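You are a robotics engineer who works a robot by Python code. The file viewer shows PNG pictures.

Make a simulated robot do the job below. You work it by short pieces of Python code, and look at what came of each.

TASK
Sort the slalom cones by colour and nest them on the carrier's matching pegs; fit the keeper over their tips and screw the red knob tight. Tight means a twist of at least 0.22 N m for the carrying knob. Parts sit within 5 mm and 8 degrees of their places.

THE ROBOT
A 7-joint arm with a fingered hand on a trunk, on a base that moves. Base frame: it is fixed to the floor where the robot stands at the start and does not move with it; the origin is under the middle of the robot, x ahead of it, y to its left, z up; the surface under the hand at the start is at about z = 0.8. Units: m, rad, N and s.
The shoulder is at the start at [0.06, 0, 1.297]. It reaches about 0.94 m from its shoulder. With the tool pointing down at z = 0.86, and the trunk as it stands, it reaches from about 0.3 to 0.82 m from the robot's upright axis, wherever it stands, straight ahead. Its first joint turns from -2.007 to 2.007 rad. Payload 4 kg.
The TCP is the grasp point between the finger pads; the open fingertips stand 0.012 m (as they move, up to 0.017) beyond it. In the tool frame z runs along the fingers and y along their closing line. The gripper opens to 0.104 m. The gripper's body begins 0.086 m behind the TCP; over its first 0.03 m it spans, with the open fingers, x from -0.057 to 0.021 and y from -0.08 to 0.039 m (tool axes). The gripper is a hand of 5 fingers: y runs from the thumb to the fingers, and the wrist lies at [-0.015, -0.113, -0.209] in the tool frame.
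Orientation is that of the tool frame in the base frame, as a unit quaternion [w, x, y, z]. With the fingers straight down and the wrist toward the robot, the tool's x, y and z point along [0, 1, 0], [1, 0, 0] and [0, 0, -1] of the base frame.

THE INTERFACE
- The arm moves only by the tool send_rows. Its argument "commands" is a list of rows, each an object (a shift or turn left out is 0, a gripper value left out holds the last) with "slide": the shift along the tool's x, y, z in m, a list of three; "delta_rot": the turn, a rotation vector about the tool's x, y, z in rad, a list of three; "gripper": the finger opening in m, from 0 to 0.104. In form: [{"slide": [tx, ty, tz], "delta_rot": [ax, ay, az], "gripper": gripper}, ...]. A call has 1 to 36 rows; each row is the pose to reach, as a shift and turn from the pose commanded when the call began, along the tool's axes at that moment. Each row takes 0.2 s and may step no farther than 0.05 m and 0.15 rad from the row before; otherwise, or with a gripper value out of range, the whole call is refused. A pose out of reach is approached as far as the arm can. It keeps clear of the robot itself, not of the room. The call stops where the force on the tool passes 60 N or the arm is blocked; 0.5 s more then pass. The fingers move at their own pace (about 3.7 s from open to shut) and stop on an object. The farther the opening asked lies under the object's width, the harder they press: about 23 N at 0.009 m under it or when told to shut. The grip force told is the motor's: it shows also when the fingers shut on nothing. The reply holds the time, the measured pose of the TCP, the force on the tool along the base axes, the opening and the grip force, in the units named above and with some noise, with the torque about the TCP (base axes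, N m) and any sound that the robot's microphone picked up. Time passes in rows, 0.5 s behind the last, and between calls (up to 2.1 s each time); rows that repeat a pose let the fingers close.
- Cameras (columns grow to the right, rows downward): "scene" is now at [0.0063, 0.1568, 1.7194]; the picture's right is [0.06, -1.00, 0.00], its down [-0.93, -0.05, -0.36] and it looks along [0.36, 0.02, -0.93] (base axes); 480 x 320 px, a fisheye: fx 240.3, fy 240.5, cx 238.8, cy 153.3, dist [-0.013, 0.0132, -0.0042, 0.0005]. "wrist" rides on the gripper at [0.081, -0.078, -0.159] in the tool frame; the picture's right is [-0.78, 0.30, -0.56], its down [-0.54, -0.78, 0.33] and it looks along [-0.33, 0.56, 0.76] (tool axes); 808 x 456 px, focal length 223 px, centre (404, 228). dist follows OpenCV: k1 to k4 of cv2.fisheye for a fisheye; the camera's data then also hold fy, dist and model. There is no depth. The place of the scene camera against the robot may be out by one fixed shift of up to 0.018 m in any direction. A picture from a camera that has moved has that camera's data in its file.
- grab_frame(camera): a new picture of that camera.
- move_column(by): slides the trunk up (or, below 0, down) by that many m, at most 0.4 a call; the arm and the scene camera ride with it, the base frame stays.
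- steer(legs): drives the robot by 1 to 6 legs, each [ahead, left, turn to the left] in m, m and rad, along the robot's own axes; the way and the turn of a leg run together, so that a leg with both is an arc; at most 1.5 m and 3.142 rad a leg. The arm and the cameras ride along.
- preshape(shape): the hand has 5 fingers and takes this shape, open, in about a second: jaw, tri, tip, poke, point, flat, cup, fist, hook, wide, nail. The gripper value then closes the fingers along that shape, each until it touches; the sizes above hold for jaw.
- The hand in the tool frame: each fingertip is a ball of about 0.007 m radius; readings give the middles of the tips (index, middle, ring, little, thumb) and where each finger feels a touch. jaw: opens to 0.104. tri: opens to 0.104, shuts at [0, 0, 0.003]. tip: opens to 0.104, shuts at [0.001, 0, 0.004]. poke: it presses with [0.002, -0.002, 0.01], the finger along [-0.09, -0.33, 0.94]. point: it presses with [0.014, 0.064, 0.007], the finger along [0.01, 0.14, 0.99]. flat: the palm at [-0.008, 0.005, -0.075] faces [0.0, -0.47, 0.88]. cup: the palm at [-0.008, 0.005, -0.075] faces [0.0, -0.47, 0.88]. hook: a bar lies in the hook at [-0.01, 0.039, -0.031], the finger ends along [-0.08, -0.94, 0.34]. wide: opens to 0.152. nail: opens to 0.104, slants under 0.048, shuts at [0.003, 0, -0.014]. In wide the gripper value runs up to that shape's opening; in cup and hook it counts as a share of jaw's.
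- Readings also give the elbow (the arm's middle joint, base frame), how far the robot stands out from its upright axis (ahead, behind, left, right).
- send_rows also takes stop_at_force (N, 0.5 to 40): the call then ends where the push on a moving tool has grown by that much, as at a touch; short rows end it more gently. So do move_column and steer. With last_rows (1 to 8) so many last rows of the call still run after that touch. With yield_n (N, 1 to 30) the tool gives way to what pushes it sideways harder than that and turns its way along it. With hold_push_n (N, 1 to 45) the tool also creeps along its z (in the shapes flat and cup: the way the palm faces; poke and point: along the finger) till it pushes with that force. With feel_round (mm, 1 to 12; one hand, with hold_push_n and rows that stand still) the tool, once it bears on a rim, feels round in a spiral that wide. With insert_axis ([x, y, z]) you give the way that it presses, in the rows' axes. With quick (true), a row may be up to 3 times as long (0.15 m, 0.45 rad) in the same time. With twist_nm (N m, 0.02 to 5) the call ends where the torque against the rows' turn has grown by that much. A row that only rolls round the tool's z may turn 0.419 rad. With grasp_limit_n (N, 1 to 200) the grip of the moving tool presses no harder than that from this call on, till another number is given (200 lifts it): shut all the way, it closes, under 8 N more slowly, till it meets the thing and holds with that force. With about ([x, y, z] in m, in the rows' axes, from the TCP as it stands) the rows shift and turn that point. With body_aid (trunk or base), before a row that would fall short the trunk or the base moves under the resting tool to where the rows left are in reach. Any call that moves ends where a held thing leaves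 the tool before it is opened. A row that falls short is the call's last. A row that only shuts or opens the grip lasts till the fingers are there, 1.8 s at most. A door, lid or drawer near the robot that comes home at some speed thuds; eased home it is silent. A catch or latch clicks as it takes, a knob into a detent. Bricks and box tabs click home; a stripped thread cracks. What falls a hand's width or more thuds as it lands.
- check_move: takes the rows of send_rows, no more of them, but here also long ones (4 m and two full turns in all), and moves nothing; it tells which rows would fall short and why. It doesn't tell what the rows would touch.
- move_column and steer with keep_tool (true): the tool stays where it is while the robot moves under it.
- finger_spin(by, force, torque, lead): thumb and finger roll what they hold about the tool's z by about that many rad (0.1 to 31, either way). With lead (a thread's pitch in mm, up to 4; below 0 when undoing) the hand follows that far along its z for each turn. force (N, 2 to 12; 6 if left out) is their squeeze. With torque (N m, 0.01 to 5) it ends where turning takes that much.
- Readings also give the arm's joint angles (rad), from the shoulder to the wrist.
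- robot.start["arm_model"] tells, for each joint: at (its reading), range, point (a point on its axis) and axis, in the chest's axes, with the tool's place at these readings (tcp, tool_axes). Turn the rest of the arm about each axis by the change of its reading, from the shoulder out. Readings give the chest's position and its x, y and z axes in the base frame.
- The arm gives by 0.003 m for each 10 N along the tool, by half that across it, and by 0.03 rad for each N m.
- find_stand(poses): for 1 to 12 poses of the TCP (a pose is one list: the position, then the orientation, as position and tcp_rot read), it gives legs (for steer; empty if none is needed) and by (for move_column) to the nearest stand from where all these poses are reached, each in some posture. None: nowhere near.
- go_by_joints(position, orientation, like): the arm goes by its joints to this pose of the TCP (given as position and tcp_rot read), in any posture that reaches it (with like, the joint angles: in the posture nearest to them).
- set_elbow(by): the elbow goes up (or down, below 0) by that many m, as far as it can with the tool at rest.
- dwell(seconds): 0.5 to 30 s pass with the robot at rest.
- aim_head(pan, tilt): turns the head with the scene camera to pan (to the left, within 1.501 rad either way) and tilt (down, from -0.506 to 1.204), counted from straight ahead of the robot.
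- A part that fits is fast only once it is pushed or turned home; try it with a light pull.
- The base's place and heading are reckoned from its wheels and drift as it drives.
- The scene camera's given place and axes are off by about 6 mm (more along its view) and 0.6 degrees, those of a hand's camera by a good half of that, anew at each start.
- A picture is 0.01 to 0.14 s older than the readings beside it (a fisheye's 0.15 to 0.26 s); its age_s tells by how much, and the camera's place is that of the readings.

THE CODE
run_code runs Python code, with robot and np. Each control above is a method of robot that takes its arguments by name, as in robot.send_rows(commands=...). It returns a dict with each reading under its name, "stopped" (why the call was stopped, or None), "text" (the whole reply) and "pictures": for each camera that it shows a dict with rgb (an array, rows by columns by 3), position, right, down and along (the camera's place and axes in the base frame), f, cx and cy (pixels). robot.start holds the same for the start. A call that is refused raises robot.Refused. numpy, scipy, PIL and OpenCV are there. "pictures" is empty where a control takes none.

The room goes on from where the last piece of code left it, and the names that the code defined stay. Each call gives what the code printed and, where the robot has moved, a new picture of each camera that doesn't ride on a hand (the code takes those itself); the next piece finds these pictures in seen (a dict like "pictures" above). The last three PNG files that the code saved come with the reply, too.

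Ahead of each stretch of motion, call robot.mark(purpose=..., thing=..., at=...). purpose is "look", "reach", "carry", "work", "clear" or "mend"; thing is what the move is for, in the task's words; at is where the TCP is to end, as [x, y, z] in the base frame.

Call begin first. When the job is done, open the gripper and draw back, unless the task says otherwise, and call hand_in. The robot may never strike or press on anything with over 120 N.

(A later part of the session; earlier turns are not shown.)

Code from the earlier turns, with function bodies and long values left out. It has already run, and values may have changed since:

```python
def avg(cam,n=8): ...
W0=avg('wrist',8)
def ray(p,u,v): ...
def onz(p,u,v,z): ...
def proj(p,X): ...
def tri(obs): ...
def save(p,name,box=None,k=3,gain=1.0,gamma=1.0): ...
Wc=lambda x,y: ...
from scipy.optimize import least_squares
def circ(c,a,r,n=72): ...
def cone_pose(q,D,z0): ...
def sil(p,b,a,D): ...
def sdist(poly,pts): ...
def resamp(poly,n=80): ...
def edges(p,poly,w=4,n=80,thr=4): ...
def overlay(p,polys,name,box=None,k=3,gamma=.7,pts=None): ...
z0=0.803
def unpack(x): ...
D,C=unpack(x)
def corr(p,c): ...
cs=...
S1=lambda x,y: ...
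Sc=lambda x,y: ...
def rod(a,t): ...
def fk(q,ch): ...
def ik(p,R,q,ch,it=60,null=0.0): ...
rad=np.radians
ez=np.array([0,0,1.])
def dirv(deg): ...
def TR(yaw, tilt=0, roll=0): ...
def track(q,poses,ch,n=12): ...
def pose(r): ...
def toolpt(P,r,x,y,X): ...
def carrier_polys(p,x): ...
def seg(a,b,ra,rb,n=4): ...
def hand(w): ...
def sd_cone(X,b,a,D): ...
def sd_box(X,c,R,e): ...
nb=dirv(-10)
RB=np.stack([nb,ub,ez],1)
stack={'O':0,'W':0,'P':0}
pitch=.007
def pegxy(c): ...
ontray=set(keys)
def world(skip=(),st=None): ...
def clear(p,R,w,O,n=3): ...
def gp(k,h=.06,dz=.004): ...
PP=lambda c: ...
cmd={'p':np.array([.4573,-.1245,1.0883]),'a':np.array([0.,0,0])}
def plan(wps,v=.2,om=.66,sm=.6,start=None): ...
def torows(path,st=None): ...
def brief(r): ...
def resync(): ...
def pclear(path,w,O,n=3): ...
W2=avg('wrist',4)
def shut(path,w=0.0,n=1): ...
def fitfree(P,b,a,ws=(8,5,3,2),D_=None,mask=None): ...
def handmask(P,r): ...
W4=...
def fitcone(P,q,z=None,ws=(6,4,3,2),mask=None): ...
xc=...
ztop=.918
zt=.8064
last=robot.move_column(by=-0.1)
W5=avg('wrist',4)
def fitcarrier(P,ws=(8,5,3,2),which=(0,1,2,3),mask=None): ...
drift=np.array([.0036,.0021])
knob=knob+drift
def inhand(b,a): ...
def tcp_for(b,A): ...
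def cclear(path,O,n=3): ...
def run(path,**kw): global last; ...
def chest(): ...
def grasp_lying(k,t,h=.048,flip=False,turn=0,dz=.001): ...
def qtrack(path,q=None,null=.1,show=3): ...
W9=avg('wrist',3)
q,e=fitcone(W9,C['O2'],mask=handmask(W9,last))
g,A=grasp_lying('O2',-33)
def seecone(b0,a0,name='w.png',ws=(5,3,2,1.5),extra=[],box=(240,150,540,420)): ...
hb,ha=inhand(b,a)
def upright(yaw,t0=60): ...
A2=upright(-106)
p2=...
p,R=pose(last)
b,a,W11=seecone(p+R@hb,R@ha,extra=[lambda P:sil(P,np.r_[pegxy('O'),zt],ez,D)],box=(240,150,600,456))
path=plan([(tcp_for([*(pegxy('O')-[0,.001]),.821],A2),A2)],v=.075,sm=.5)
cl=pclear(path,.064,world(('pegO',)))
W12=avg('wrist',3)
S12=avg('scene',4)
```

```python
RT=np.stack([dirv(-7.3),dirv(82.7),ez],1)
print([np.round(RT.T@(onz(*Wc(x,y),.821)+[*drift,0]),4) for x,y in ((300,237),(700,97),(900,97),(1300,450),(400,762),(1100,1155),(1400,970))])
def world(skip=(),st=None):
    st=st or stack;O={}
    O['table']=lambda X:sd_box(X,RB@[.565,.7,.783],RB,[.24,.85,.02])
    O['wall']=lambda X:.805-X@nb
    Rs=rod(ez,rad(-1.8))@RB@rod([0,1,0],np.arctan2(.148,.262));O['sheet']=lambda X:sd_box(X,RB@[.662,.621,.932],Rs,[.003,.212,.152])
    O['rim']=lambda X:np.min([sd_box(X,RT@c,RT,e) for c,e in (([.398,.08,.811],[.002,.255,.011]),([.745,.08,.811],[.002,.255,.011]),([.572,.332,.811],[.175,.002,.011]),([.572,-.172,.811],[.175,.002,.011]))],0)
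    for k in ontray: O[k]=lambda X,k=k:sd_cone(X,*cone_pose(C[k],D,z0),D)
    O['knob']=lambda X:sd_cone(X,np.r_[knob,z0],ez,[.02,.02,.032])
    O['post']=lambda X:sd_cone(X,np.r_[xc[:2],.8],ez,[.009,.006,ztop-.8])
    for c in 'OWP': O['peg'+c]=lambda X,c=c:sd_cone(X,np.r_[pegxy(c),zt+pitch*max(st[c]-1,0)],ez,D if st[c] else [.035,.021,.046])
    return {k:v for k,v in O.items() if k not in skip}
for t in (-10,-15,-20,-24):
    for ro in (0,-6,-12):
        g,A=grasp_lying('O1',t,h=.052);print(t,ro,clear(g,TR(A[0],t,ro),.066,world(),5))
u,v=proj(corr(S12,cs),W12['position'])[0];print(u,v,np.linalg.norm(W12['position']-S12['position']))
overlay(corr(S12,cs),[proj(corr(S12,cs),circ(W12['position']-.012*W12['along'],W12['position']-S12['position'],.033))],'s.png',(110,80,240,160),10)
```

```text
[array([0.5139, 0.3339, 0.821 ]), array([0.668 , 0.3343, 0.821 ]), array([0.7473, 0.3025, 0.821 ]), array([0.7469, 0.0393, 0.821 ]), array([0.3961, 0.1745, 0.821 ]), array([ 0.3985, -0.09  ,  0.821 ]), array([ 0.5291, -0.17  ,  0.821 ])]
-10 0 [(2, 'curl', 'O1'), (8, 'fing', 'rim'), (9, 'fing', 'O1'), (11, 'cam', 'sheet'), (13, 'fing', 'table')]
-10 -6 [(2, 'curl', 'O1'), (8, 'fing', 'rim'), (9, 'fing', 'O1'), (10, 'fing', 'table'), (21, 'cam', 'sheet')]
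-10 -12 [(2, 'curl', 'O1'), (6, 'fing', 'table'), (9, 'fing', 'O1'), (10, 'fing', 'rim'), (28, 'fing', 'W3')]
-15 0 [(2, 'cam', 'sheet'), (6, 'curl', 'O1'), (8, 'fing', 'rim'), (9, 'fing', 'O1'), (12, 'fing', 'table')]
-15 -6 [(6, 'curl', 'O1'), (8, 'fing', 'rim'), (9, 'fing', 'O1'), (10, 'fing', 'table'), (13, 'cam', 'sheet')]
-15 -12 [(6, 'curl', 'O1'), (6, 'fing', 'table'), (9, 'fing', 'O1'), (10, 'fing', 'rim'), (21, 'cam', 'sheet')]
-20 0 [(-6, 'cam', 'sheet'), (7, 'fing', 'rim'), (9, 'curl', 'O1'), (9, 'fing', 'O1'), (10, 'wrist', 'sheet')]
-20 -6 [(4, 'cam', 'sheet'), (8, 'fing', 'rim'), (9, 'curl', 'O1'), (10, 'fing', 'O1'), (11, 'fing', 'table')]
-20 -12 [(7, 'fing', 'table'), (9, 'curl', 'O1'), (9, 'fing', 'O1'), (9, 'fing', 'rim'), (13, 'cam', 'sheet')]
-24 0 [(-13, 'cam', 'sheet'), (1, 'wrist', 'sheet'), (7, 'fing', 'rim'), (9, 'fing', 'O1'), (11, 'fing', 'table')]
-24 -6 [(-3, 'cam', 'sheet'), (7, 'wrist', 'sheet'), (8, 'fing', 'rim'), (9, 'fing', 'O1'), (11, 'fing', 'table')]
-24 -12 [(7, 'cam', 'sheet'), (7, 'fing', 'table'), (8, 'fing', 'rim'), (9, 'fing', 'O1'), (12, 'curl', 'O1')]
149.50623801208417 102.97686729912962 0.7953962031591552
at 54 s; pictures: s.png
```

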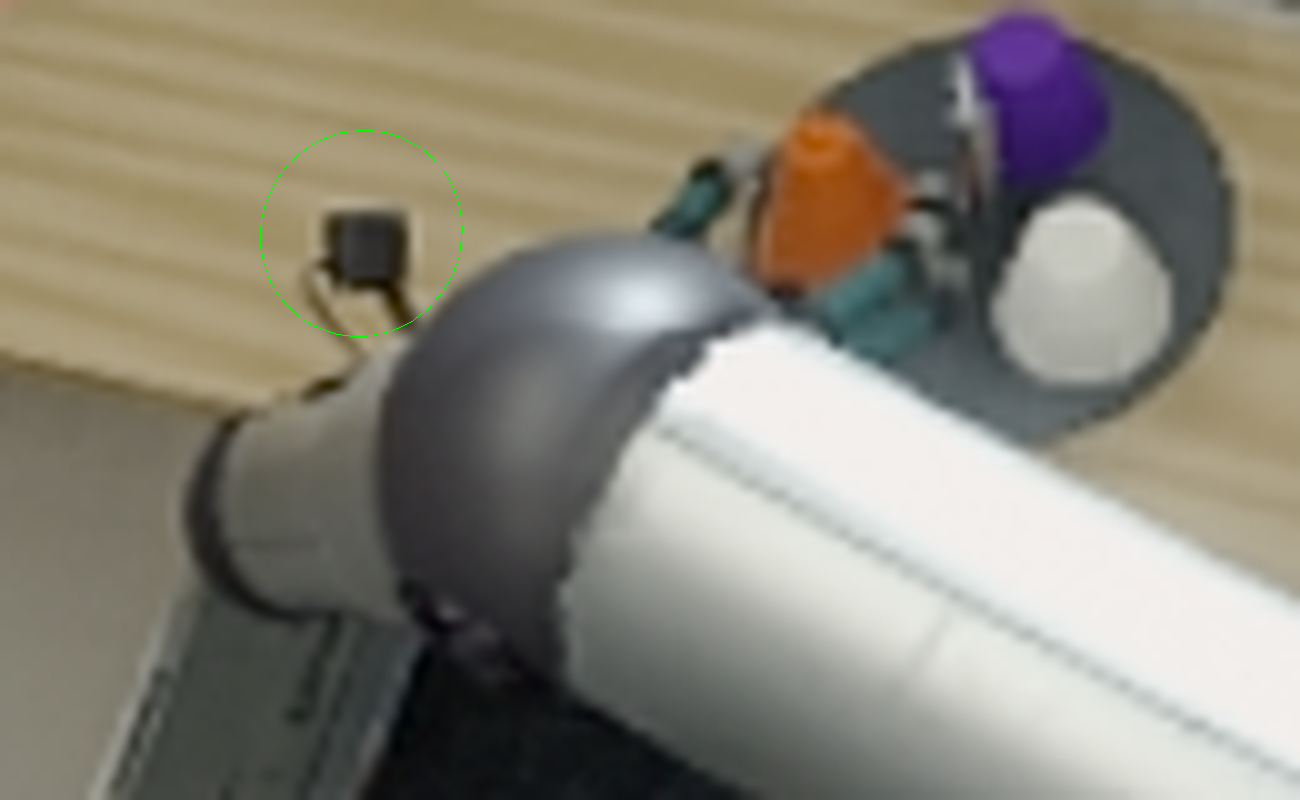

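```python
_hand=hand
def hand(w):
    G=_hand(w);G['cam']=np.array(seg((.086,-.084,-.168),(.03,-.08,-.165),.022,.014,4));return G
def grasp_lying(k,t,h=.048,flip=False,turn=0,dz=.001,ro=0,dy=.0025):
    y=(np.degrees(C[k][2])-90+(180 if flip else 0)+180)%360-180+turn
    A=(y,t,ro);return gp(k,h,dz)-TR(*A)[:,2]*.0035+TR(*A)[:,1]*dy,A
def chk(path):
    s=path if len(path)<=36 else [path[i] for i in np.linspace(0,len(path)-1,36).astype(int)]
    t=robot.check_move(commands=torows(s))['text'];t='\n'.join(l for l in t.split('\n') if not l.startswith('fingertips'));print(t);return t.startswith('every row')
g,A=grasp_lying('O1',-20,h=.051,ro=-6,dy=.001)
c0,a0=cmd['p'],cmd['a']
p1=plan([(c0+[-.035,.008,.07],a0+[3,-3,0],{'v':.12,'g':.066}),([.53,.58,.98],(-65,38,0)),([.62,.27,.96],(-35,-5,-4)),(g+[-.012,0,.11],A),(g+[0,0,.06],A,{'v':.1})])
cl=pclear(p1,.066,world(),5);print(len(p1),cl)
if chk(p1+[(g,np.array(A),None)]) and cl[0][0]>4:
    robot.mark(purpose='reach',thing='orange slalom cone',at=g.tolist())
    run(p1)
    W13=avg('wrist',3)
    q,e=fitcone(W13,C['O1'],mask=handmask(W13,last));print(q,q-C['O1'],e)
    overlay(W13,[sil(W13,*cone_pose(C[k],D,z0),D) for k in ('W3','P1')]+[sil(W13,*cone_pose(q,D,z0),D)],'w.png',None,2)
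```

```text
27 [(9, 'fing', 'pegO', 0), (20, 'fing', 'post', 0), (30, 'fing', 'O1', 26), (35, 'palm', 'sheet', 26), (48, 'fing', 'sheet', 23)]
every row is in reach
t 60.0 stop None p [0.7166 0.1912 0.8884] err mm [-1.3 -2.3  0.7] deg [ 0.1 -0.2 -0. ] F [0.3, 0.6, -0.4] w 0.0674 ff 0.0 
 q [-0.382, 1.269, -0.813, 1.515, 1.176, 0.065, -0.543] chest [0.0724, 0.3754, 1.1979]
  | joints allow a turn about the tool's z of: [2.094, -2.443]
[0.6931 0.1505 1.0876] [-0.001   0.0006  0.0042] 0.2898886859089451
at 60 s; pictures: scene, w.png
```

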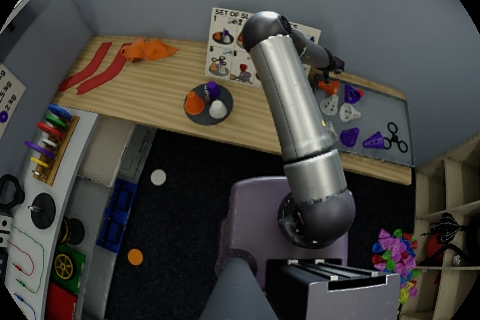

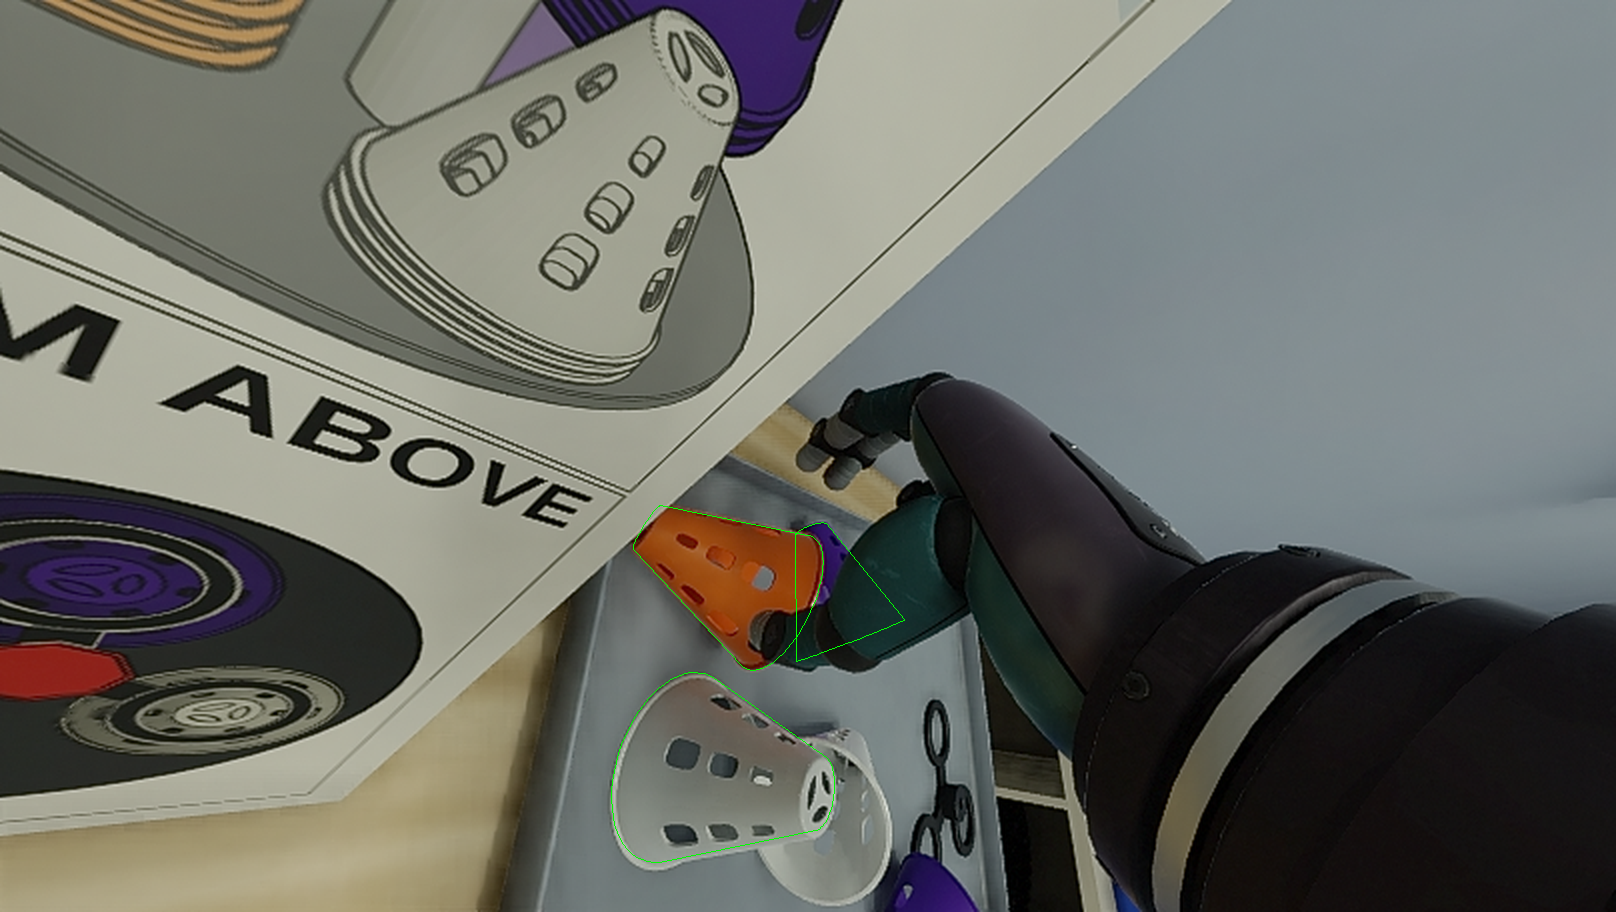

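```python
X,e=tri([(W13,345/2,798/2),(W4,700/2,574/2),(W9,868/2,352/2),(W11,240+733/4,150+93/4)]);print(RB.T@X,e)
Rs=rod(ez,rad(-1.8))@RB@rod([0,1,0],np.arctan2(.148,.262));cS=RB@[.662,.621,.932]
for u,v in ((345,798),(787,400),(1230,0)):
    d=ray(W13,u/2,v/2);o=W13['position'];X=o+d*((cS-o)@Rs[:,0])/(d@Rs[:,0]);print(RB.T@X)
ok=abs((RB.T@X)[1]-.408)<.008
C['O1']=q;g,A=grasp_lying('O1',-19,h=.051,ro=-6,dy=.001)
print(clear(g,TR(*A),.067,world(),7),ok)
if ok:
    run(shut(plan([(g,A)],v=.07,sm=.4),0.0,2),grasp_limit_n=3);print(last['fingertips'])
    b,a,W14=seecone(*cone_pose(C['O1'],D,z0))
```

```text
[0.5822 0.4136 0.8083] [array([-2.4, -0.7]), array([ 0.5, -0.1]), array([-0.4, -0.2]), array([ 0.1, -0.4])]
[0.5796 0.4096 0.7979]
[0.668  0.4095 0.9544]
[0.7103 0.4095 1.0292]
[(8, 'curl', 'O1'), (9, 'fing', 'O1'), (9, 'fing', 'rim'), (11, 'fing', 'table'), (19, 'cam', 'sheet'), (19, 'wrist', 'sheet'), (27, 'fing', 'W3')] True
t 64.5 stop None p [0.7156 0.1947 0.8257] err mm [-1.1  0.6 -2. ] deg [-0.3  0.1 -0.4] F [-0.6, -0.4, 0.1] w 0.0376 ff 3.6 
 q [-0.288, 1.344, -0.653, 1.449, 1.15, -0.075, -0.538] chest [0.0724, 0.3753, 1.1979]
  | mean force: [0.05, 0.12, 0.16]
  | touch: [[0.0072, 0.0144, 0.0039], [-0.0102, 0.0202, 0.004], -, -, [-0.0021, -0.0265, 0.0043]]
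  | joints allow a turn about the tool's z of: [0.0, -2.443]
[[0.0079, 0.0197, 0.0036], [-0.0082, 0.0265, 0.0032], [-0.0255, -0.0055, -0.0598], [-0.0365, -0.0078, -0.0662], [0.0003, -0.0322, 0.0033]]
exp [0.6931 0.1505 0.8393] [ 0.4412  0.8408 -0.3138] fit [0.6937 0.1482 0.8297] [0.0985 0.9864 0.1318] 0.58 deg 33.8
at 65 s; pictures: scene, w.png
```

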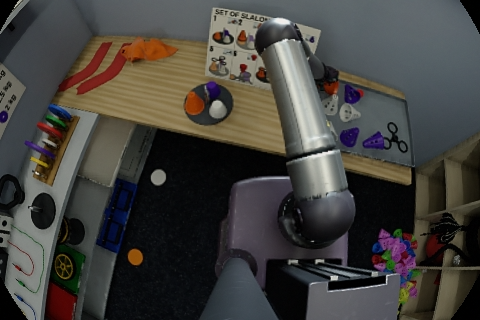

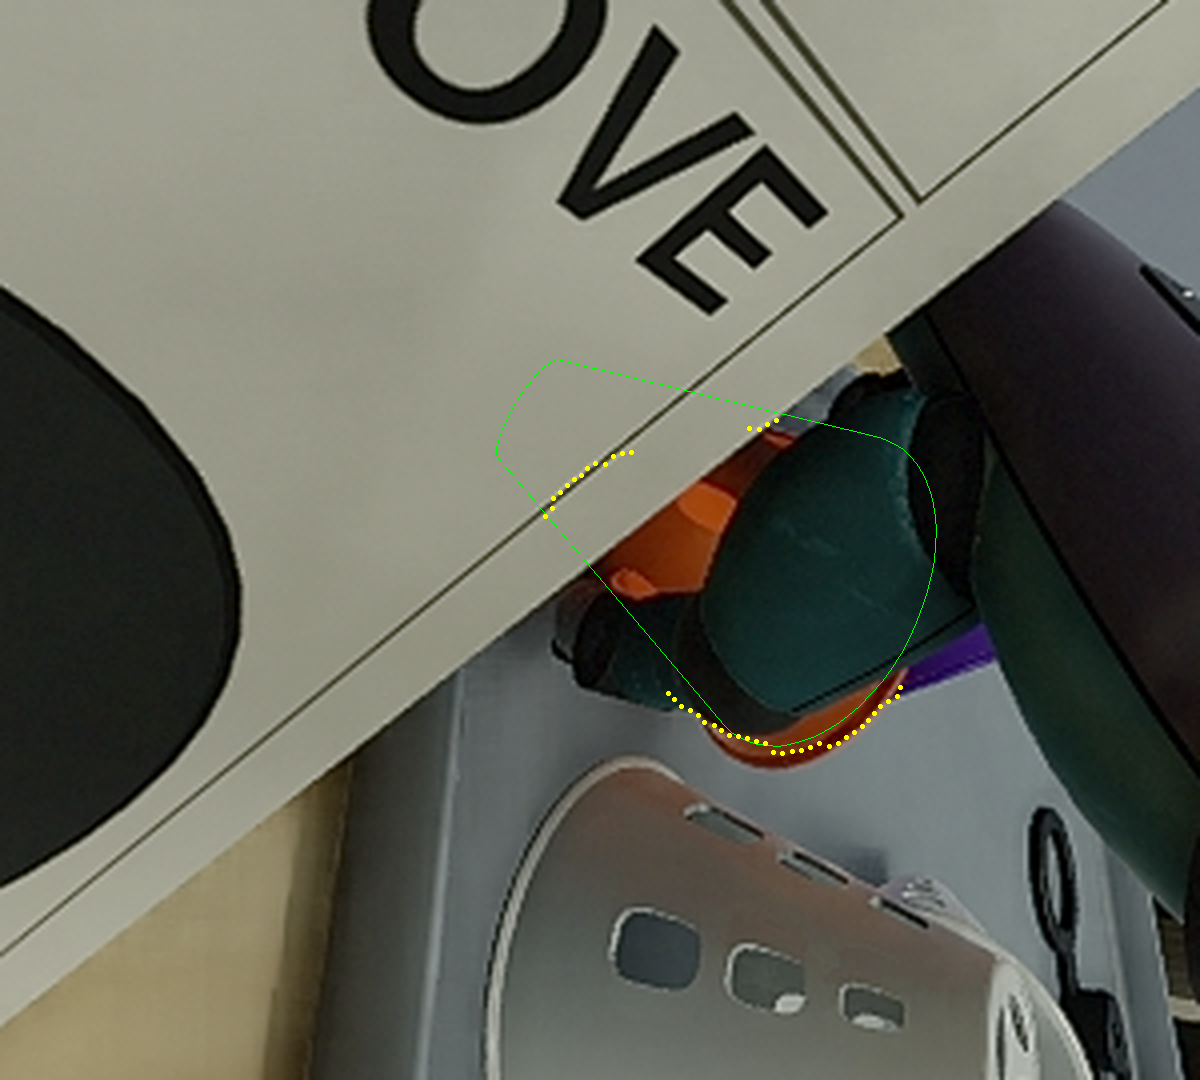

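```python
b,a=cone_pose(C['O1'],D,z0);hb,ha=inhand(b-TR(*A)[:,1]*.004,a)
A2=upright(-104,85);print(A2);A2=(A2[0],A2[1]-3,A2[2])
A2=(-104,85,0);print(TR(*A2)@ha)
p2=plan([(g+[-.003,-.003,.11],A,{'v':.12}),([.62,.26,.985],(-35,0,-4)),([.54,.52,.985],(-65,45,0)),(tcp_for([.52,.70,.925],A2),(-96,80)),(tcp_for([*pegxy('O'),.91],A2),A2,{'v':.1})],om=.7)
p3=[(tcp_for([*pegxy('O'),.827],A2),np.array(A2),None)]
c1,c2=pclear(p2,.04,world(('O1','table'))),cclear(p2,world(('O1','table')));print(len(p2),c1,c2,pclear(p3,.06,world(('pegO',))))
if chk(p2+p3) and min(c1[0][0],c2[0][0])>5:
    robot.mark(purpose='carry',thing='orange slalom cone',at=p3[0][0].tolist())
    run(p2);print(last['fingertips']);ontray.discard('O1')
    p,R=pose(last)
    b,a,W15=seecone(p+R@hb,R@ha,extra=[lambda P:sil(P,np.r_[pegxy('O'),zt+.007],ez,D)],box=(240,150,600,456))
```

```text
(-104, np.float64(89.28559758077888), np.float64(-5.9999999983958245))
[ 0.0723 -0.0194  0.9972]
27 [(21, 'wrist', 'sheet', 0), (22, 'cam', 'sheet', 0), (34, 'palm', 'sheet', 2)] [(10, 'W3', 0), (11, 'post', 24), (15, 'rim', 0)] [(14, 'fing', 'post', 0), (26, 'curl', 'table', 0)]
every row is in reach
t 70.6 stop None p [0.5687 0.7302 0.962 ] err mm [1.3 0.2 0.6] deg [ 0.2  0.  -0.2] F [0.2, 0.1, -0.4] w 0.0379 ff 3.3 
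 q [-1.033, 1.477, 0.126, 0.96, 1.833, -1.845, 0.888] chest [0.0727, 0.3779, 1.1996]
  | touch: [[0.0067, 0.0148, 0.0037], [-0.0111, 0.0211, 0.0036], -, -, [-0.0024, -0.0262, 0.003]]
  | joints allow a turn about the tool's z of: [1.92, -6.283]
[[0.0102, 0.0198, 0.0043], [-0.0091, 0.0258, 0.0035], [-0.0253, -0.0065, -0.0611], [-0.0366, -0.0075, -0.0669], [0.0003, -0.0322, 0.0033]]
exp [0.5685 0.7343 0.9106] [ 0.0729 -0.0231  0.9971] fit [0.5669 0.7355 0.9091] [ 0.1071 -0.0664  0.992 ] 0.23 deg 3.2
at 71 s; pictures: scene, w.png
```

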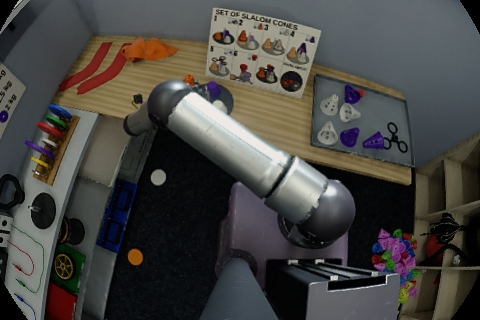

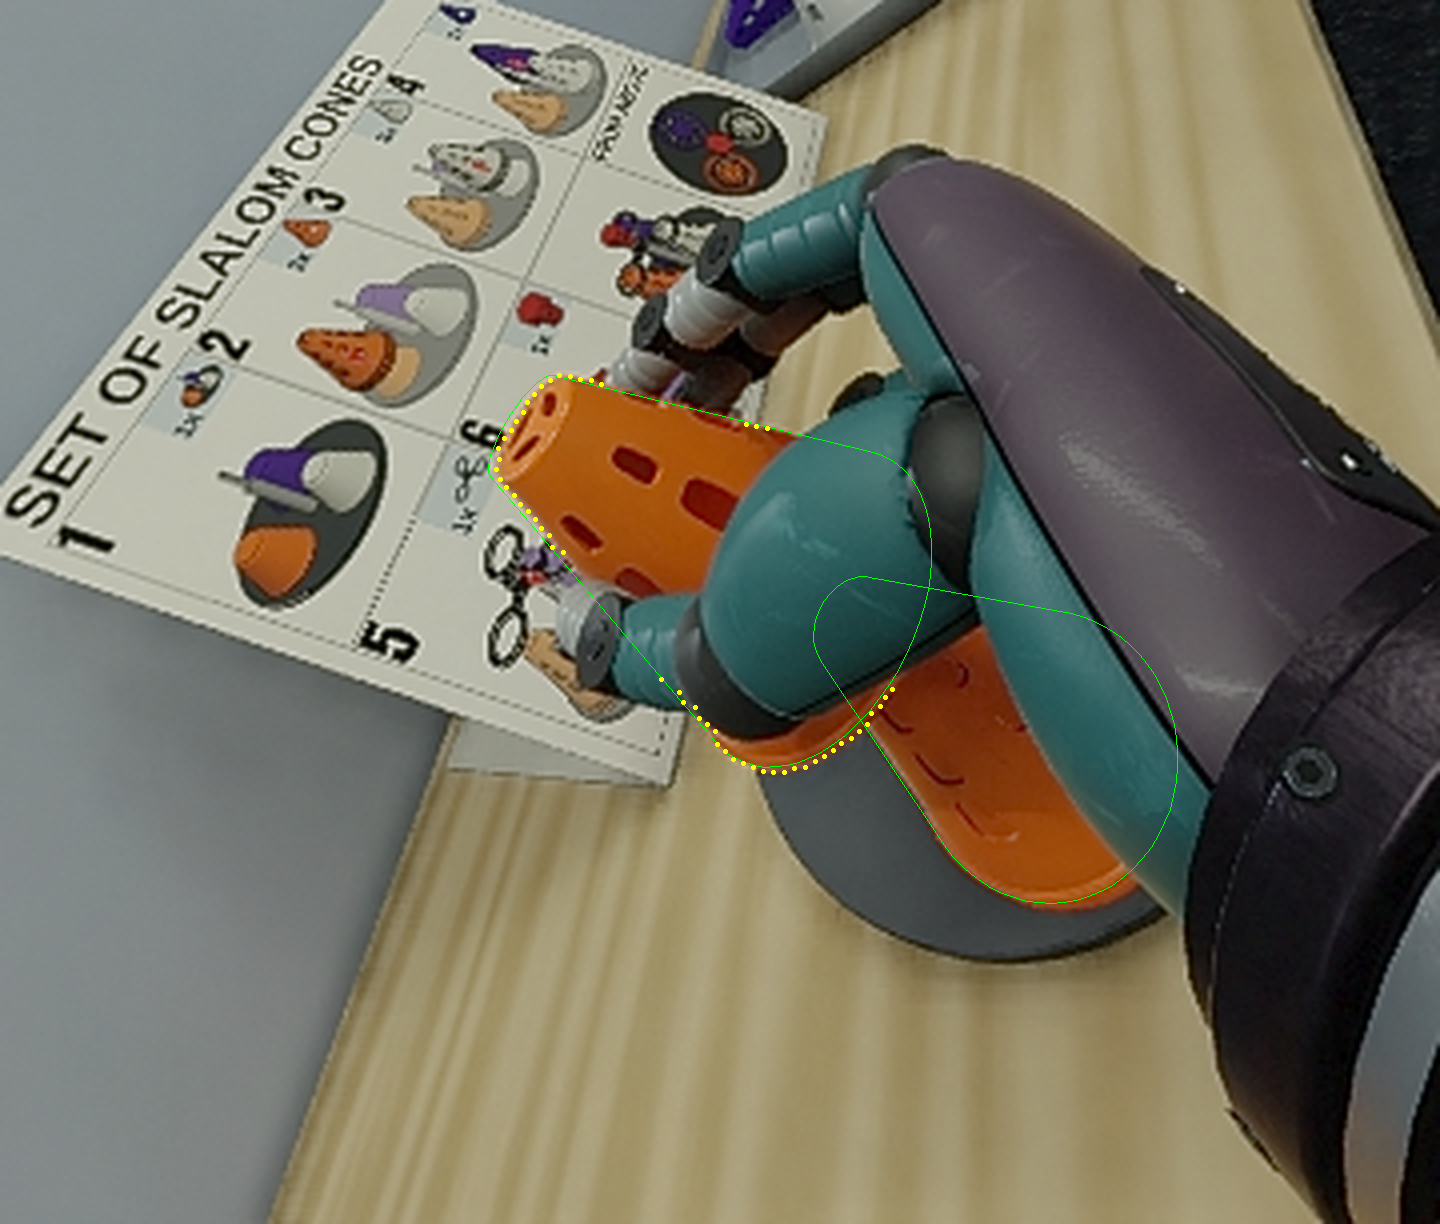

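```python
def tcp_mid(c,zbase,A,h=.04): 
    R=TR(*A);return np.r_[pegxy(c),zbase+h]-R@(hb+h*ha)
A2=(-104,87,0)
path=plan([(tcp_mid('O',.829,A2),A2)],v=.075,sm=.5)
cl=pclear(path,.06,world(('pegO',)));print(cl);assert cl[0][0]>5 and chk(path)
run(path)
robot.mark(purpose='clear',thing='orange slalom cone',at=[*pegxy('O'),0.96])
run(shut([],.059)); stack['O']=3
W16=avg('wrist',3)
overlay(W16,[sil(W16,np.r_[pegxy('O'),zt+.013],ez,D)],'w.png',(240,150,600,456),4)
```

```text
[(17, 'fing', 'post', 3), (25, 'curl', 'table', 7), (50, 'fing', 'pegW', 4)]
every row is in reach
t 72.5 stop None p [0.5651 0.7324 0.8795] err mm [ 1.   1.6 -1. ] deg [-0.1  0.   0.1] F [-0.3, 0.1, -0.2] w 0.0376 ff 2.9 
 q [-1.058, 1.735, 0.12, 0.691, 1.806, -1.857, 0.89] chest [0.0727, 0.378, 1.1996]
  | touch: [[0.0071, 0.0148, 0.0031], [-0.01, 0.0201, 0.0038], -, -, [-0.0008, -0.0262, 0.0039]]
  | joints allow a turn about the tool's z of: [1.745, -0.175]
t 74.6 stop None p [0.5655 0.7305 0.8811] err mm [ 0.4 -1.9  1.6] deg [-0.2  0.2  0.2] F [0.1, -1.4, -0.6] w 0.0593 ff 0.1 
 q [-1.056, 1.73, 0.12, 0.703, 1.806, -1.854, 0.894] chest [0.0726, 0.378, 1.1996]
  | mean force: [0.15, -0.08, -0.16]
  | joints allow a turn about the tool's z of: [1.745, -0.175]
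at 75 s; pictures: scene, w.png
```

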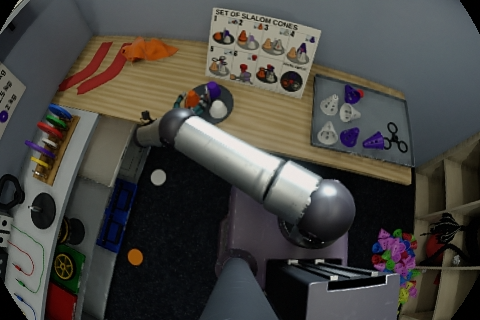

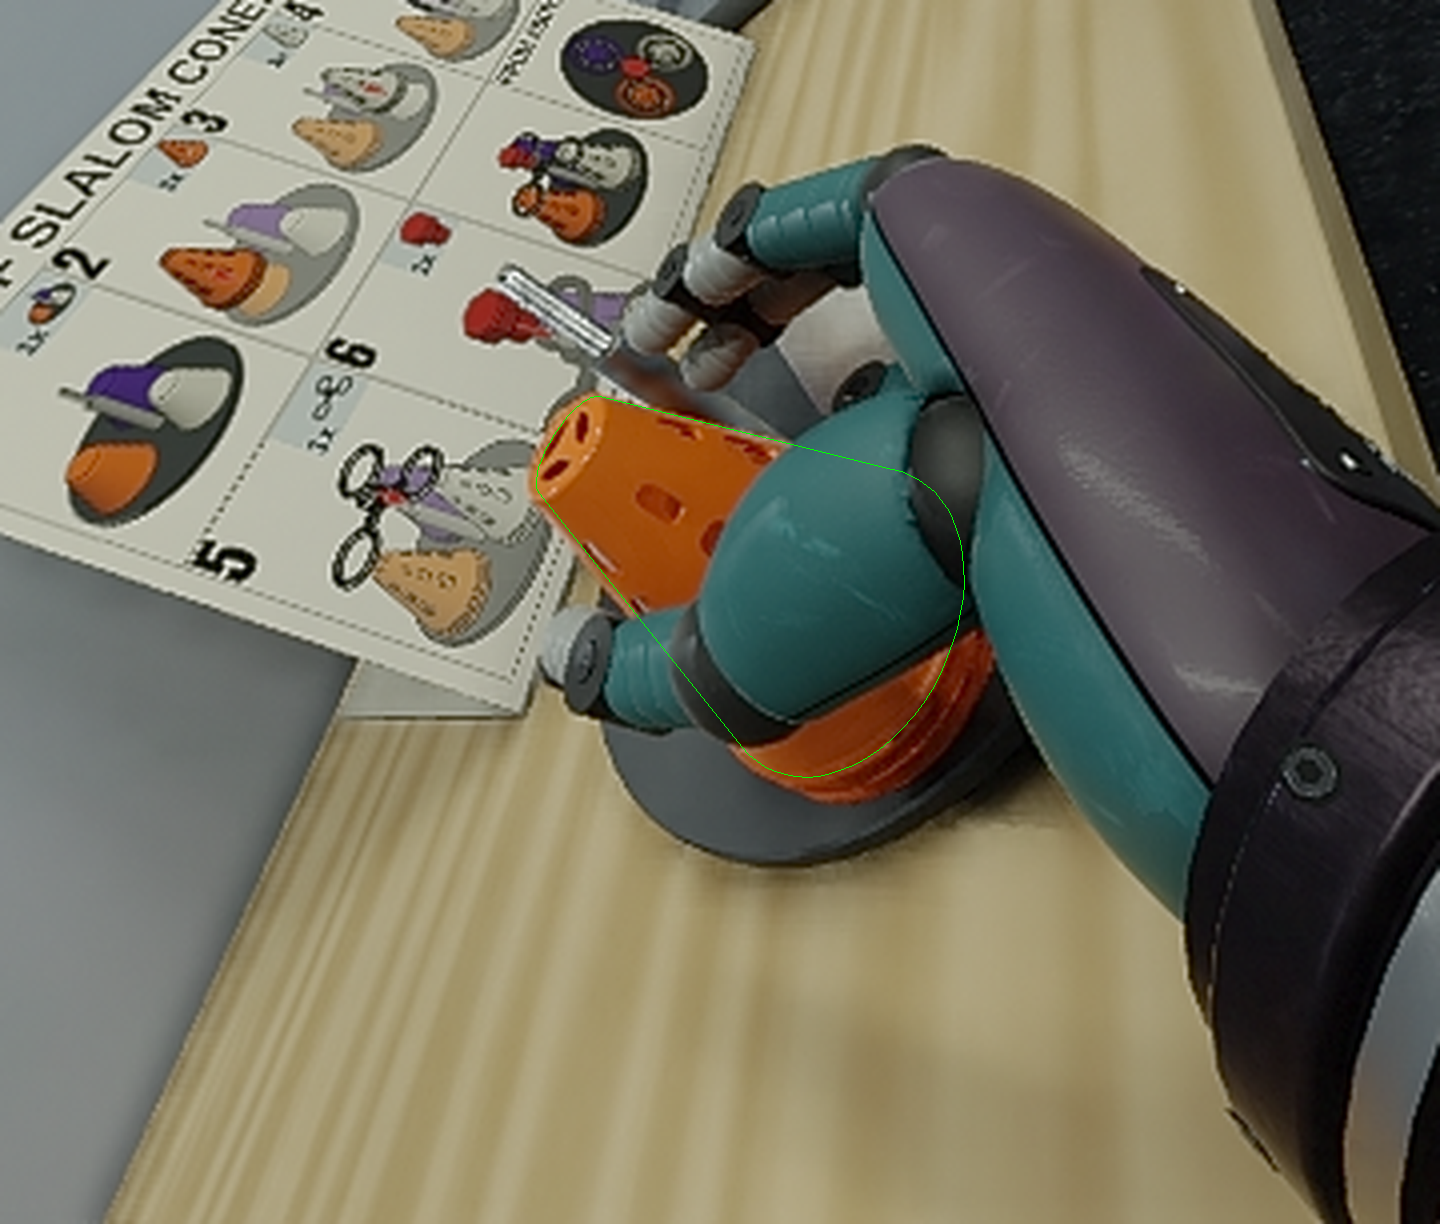

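```python
def grasp_up(k,A,h=.047): return np.r_[C[k],z0+h]-TR(*A)[:,2]*.003+TR(*A)[:,1]*.0015
A=(-35,0,0);g=grasp_up('W3',A);print(clear(g,TR(*A),.068,world(),5))
c0,a0=cmd['p'],cmd['a']
p1=plan([(c0+[-.035,.008,.065],a0+[3,-4,0],{'v':.12,'g':.068}),([.52,.58,.98],(-70,45,0)),(g+[-.01,.04,.105],(-37,3,0)),(g+[0,0,.055],A,{'v':.1})])
cl=pclear(p1,.066,world(),5);print(len(p1),cl)
if chk(p1+[(g,np.array(A),None)]) and cl[0][0]>4:
    robot.mark(purpose='reach',thing='white slalom cone',at=g.tolist())
    run(p1)
    W17=avg('wrist',3)
    q,e=fitcone(W17,C['W3'],mask=handmask(W17,last));print(q,q-C['W3'],e)
    overlay(W17,[sil(W17,*cone_pose(C[k],D,z0),D) for k in ('W1','P1','W2','P3')]+[sil(W17,*cone_pose(q,D,z0),D)],'w0.png',None,2)
    if np.linalg.norm(q-C['W3'])<.005:
        C['W3']=q;g=grasp_up('W3',A)
        run(shut(plan([(g,A)],v=.08,sm=.4),0.0,2),grasp_limit_n=3);print(last['fingertips'])
        b,a,W18=seecone(*cone_pose(C['W3'],D,z0))
```

```text
[(9, 'fing', 'W3'), (11, 'curl', 'W3'), (29, 'curl', 'W2'), (30, 'fing', 'W2'), (33, 'fing', 'P1')]
25 [(11, 'fing', 'pegO', 0), (13, 'curl', 'pegO', 0), (28, 'fing', 'W3', 24), (33, 'fing', 'post', 2), (56, 'fing', 'W2', 24)]
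every row is in reach
t 80.9 stop None p [0.6194 0.1805 0.9061] err mm [-1.2  1.3 -1.9] deg [ 0.2  0.4 -0.2] F [0.3, -0.1, 0.3] w 0.0682 ff 0.1 
 q [0.218, 0.845, -0.173, 1.859, 0.363, -0.18, -0.051] chest [0.0733, 0.3741, 1.1988]
  | joints allow a turn about the tool's z of: [3.142, -3.665]
[0.6185 0.1814] [-0.0009  0.0014] 0.25762281692660494
t 84.3 stop None p [0.6176 0.1796 0.8533] err mm [-2.1 -1.   0.3] deg [ 0.2  0.4 -0.2] F [0.2, 0.1, 1.2] w 0.0391 ff 2.8 
 q [0.262, 0.983, -0.119, 1.815, 0.337, -0.281, -0.03] chest [0.0733, 0.3741, 1.1988]
  | mean force: [-0.34, 0.05, 0.55]
  | touch: [[0.0073, 0.0213, 0.0068], [-0.0085, 0.0197, 0.0065], -, -, [-0.0008, -0.0264, 0.0046]]
  | joints allow a turn about the tool's z of: [3.142, -3.665]
[[0.0091, 0.0248, 0.0045], [-0.009, 0.0249, 0.0044], [-0.0247, -0.0066, -0.0603], [-0.0372, -0.0077, -0.065], [0.0002, -0.0328, 0.0031]]
exp [0.6185 0.1814 0.803 ] [0. 0. 1.] fit [0.6159 0.1835 0.8068] [-0.021   0.0291  0.9994] 0.22 deg 2.1
at 84 s; pictures: scene, w0.png, w.png
```

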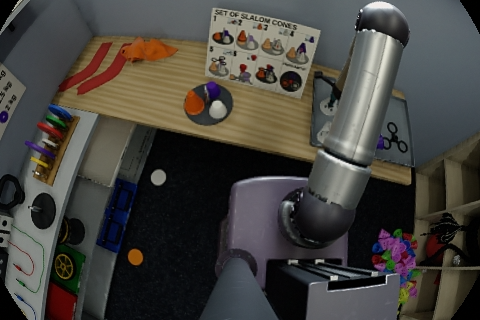

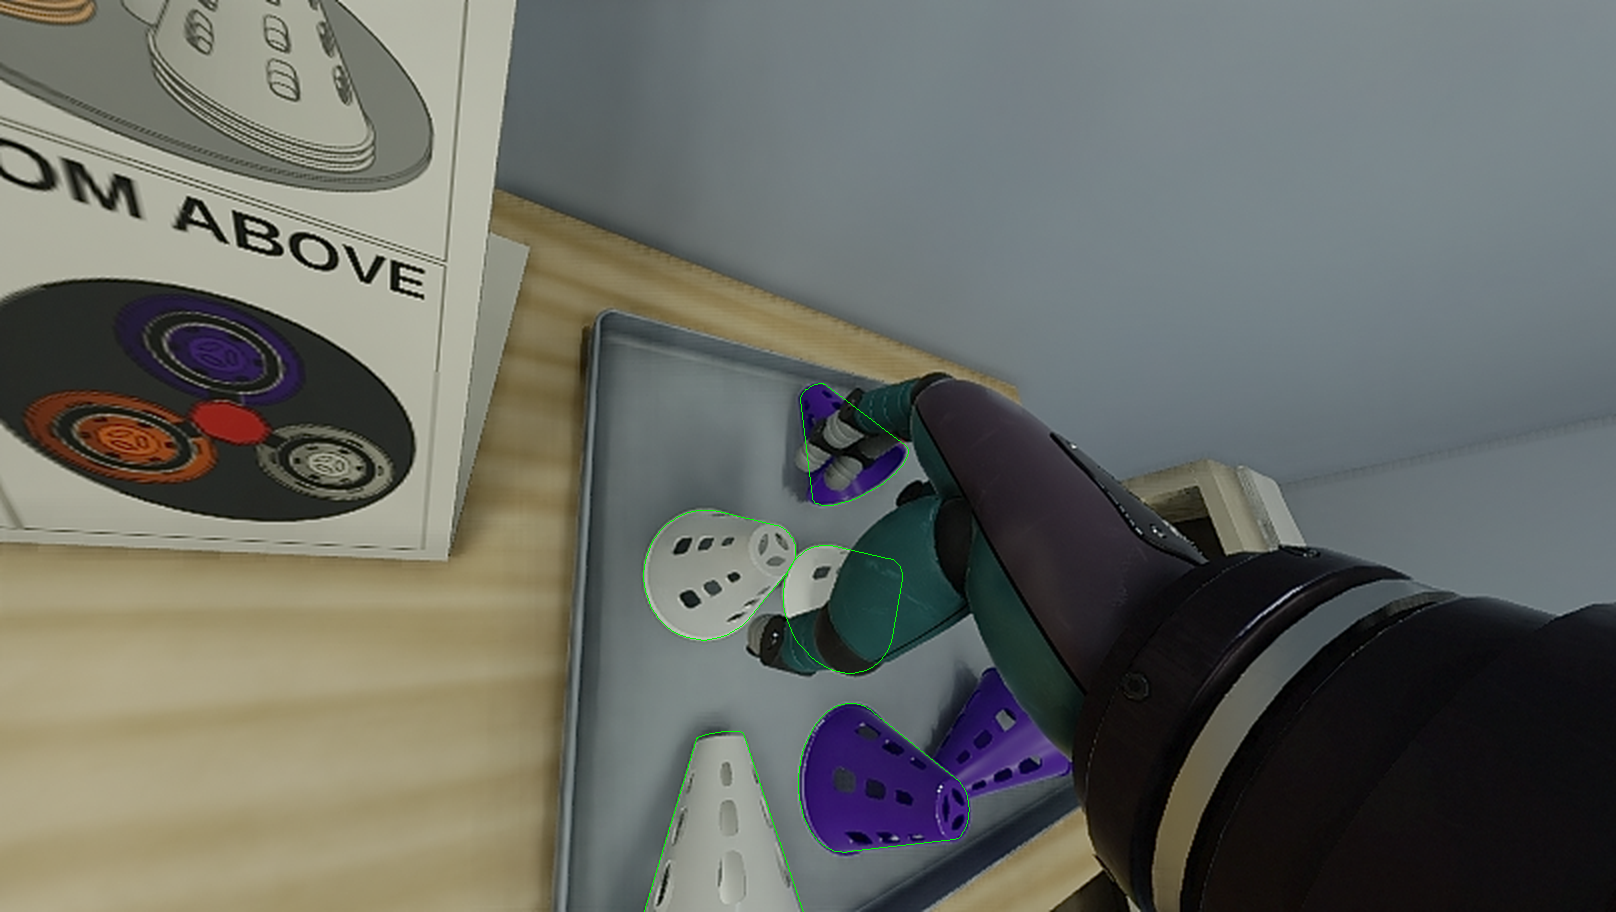

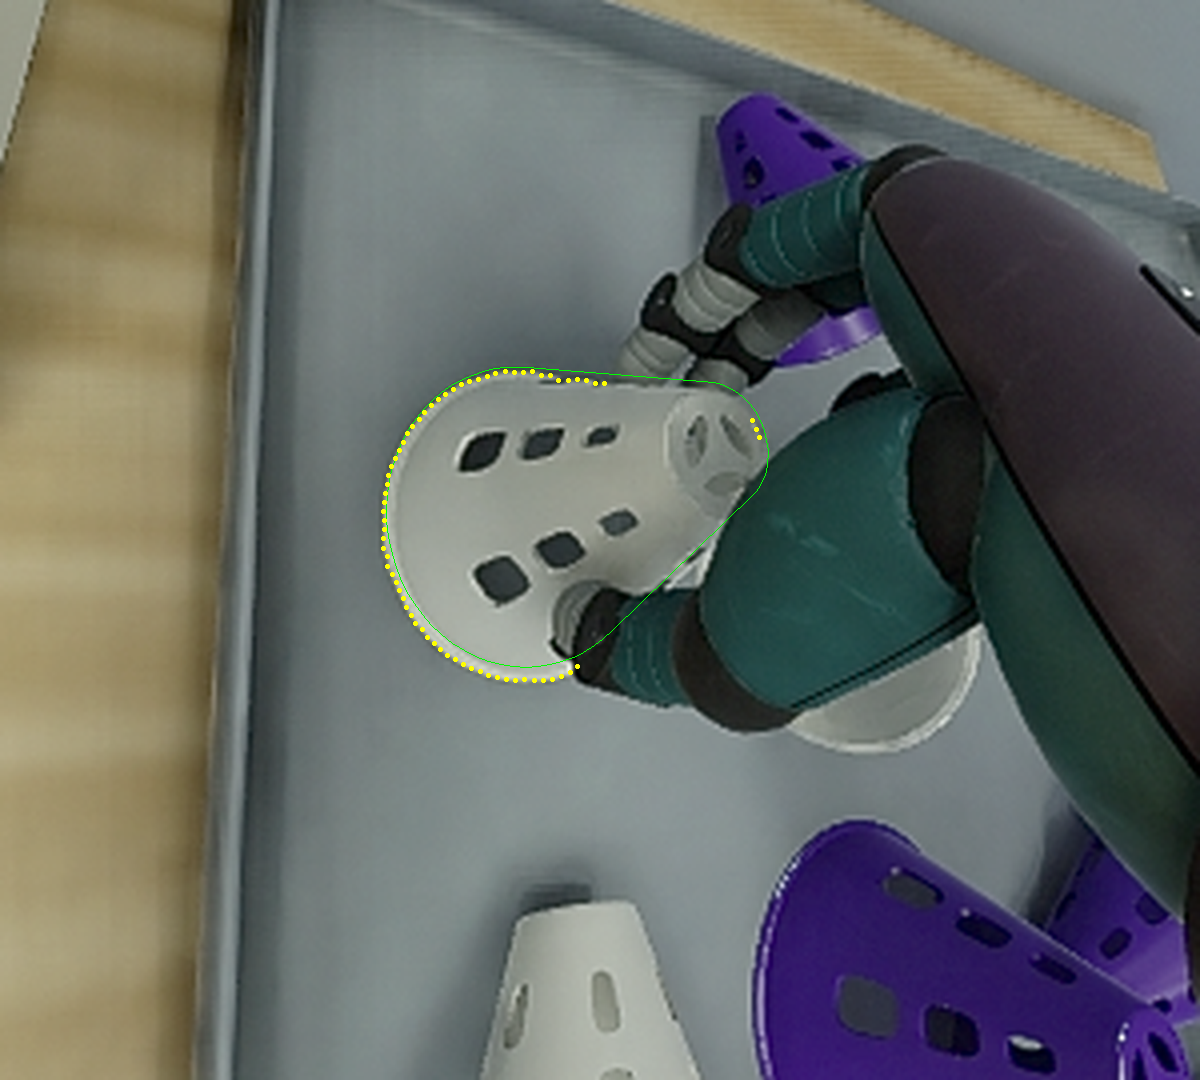

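```python
hb,ha=inhand(np.r_[b[:2],z0],ez)
A2=(-38,0,0)
path=plan([(cmd['p']+[-.005,.005,.075],A,{'v':.12}),(tcp_mid('W',.876,A2),A2),(tcp_mid('W',.811,A2),A2,{'v':.065})])
c1,c2=pclear(path,.06,world(('W3','table','pegW'))),cclear(path[:-5],world(('W3','table')));print(len(path),c1,c2)
if chk(path) and min(c1[0][0],c2[0][0])>5:
    robot.mark(purpose='carry',thing='white slalom cone',at=path[-1][0].tolist())
    run(path);ontray.discard('W3')
    if last['stopped'] is None:
        robot.mark(purpose='clear',thing='white slalom cone',at=[*pegxy('W'),0.95])
        run(shut([],.062)); stack['W']=1
    W19=avg('wrist',3)
    overlay(W19,[sil(W19,np.r_[pegxy('W'),zt],ez,D),sil(W19,np.r_[pegxy('O'),zt+.013],ez,D)],'w.png',(100,60,520,400),3.5)
for t in (-25,-35,-42):
    g,A=grasp_lying('W1',t);print(A,clear(g,TR(*A),.068,world(),4))
for t in (35,45,50,55):
    g,A=grasp_lying('W2',t,flip=True);print(A,clear(g,TR(*A),.068,world(),4))
```

```text
23 [(29, 'fing', 'W2', 0), (32, 'curl', 'W2', 0), (41, 'fing', 'post', 22)] [(11, 'post', 17), (13, 'W2', 0), (17, 'pegW', 17)]
every row is in reach
t 89.3 stop None p [0.5539 0.635  0.8633] err mm [1.2 1.  2. ] deg [ 0.2  0.2 -0.3] F [-1.2, -0.3, 1.2] w 0.0386 ff 2.8 
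 q [-1.531, 1.484, -1.119, 1.669, 0.948, 0.632, 0.953] chest [0.0723, 0.3769, 1.1975]
  | touch: [[0.0065, 0.0202, 0.0061], [-0.008, 0.0191, 0.0063], -, -, [-0.0013, -0.0271, 0.0046]]
  | joints allow a turn about the tool's z of: [2.269, -4.887]
t 91.1 stop None p [0.5544 0.6348 0.8629] err mm [ 0.5 -0.2 -0.4] deg [ 0.1  0.2 -0.3] F [0.0, -0.1, 0.3] w 0.0646 ff 0.1 
 q [-1.531, 1.485, -1.119, 1.669, 0.948, 0.63, 0.953] chest [0.0726, 0.3769, 1.1975]
  | mean force: [-0.29, 0.03, 0.11]
  | joints allow a turn about the tool's z of: [2.269, -4.887]
(np.float64(-106.91116988321289), -25, 0) [(8, 'fing', 'W1'), (11, 'curl', 'W1'), (12, 'fing', 'table'), (13, 'fing', 'P3')]
(np.float64(-106.91116988321289), -35, 0) [(8, 'fing', 'W1'), (11, 'fing', 'table'), (12, 'fing', 'P3'), (17, 'curl', 'W1')]
(np.float64(-106.91116988321289), -42, 0) [(8, 'fing', 'W1'), (10, 'fing', 'table'), (12, 'fing', 'P3'), (16, 'wrist', 'sheet')]
(np.float64(8.95154026077023), 35, 0) [(8, 'fing', 'W2'), (11, 'fing', 'table'), (16, 'fing', 'P1'), (18, 'curl', 'W2')]
(np.float64(8.95154026077023), 45, 0) [(8, 'fing', 'W2'), (9, 'fing', 'table'), (14, 'curl', 'W2'), (16, 'fing', 'P1')]
(np.float64(8.95154026077023), 50, 0) [(8, 'fing', 'W2'), (9, 'fing', 'table'), (12, 'curl', 'W2'), (15, 'curl', 'table')]
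(np.float64(8.95154026077023), 55, 0) [(8, 'fing', 'W2'), (8, 'fing', 'table'), (9, 'curl', 'table'), (11, 'curl', 'W2')]
at 91 s; pictures: scene, w.png
```

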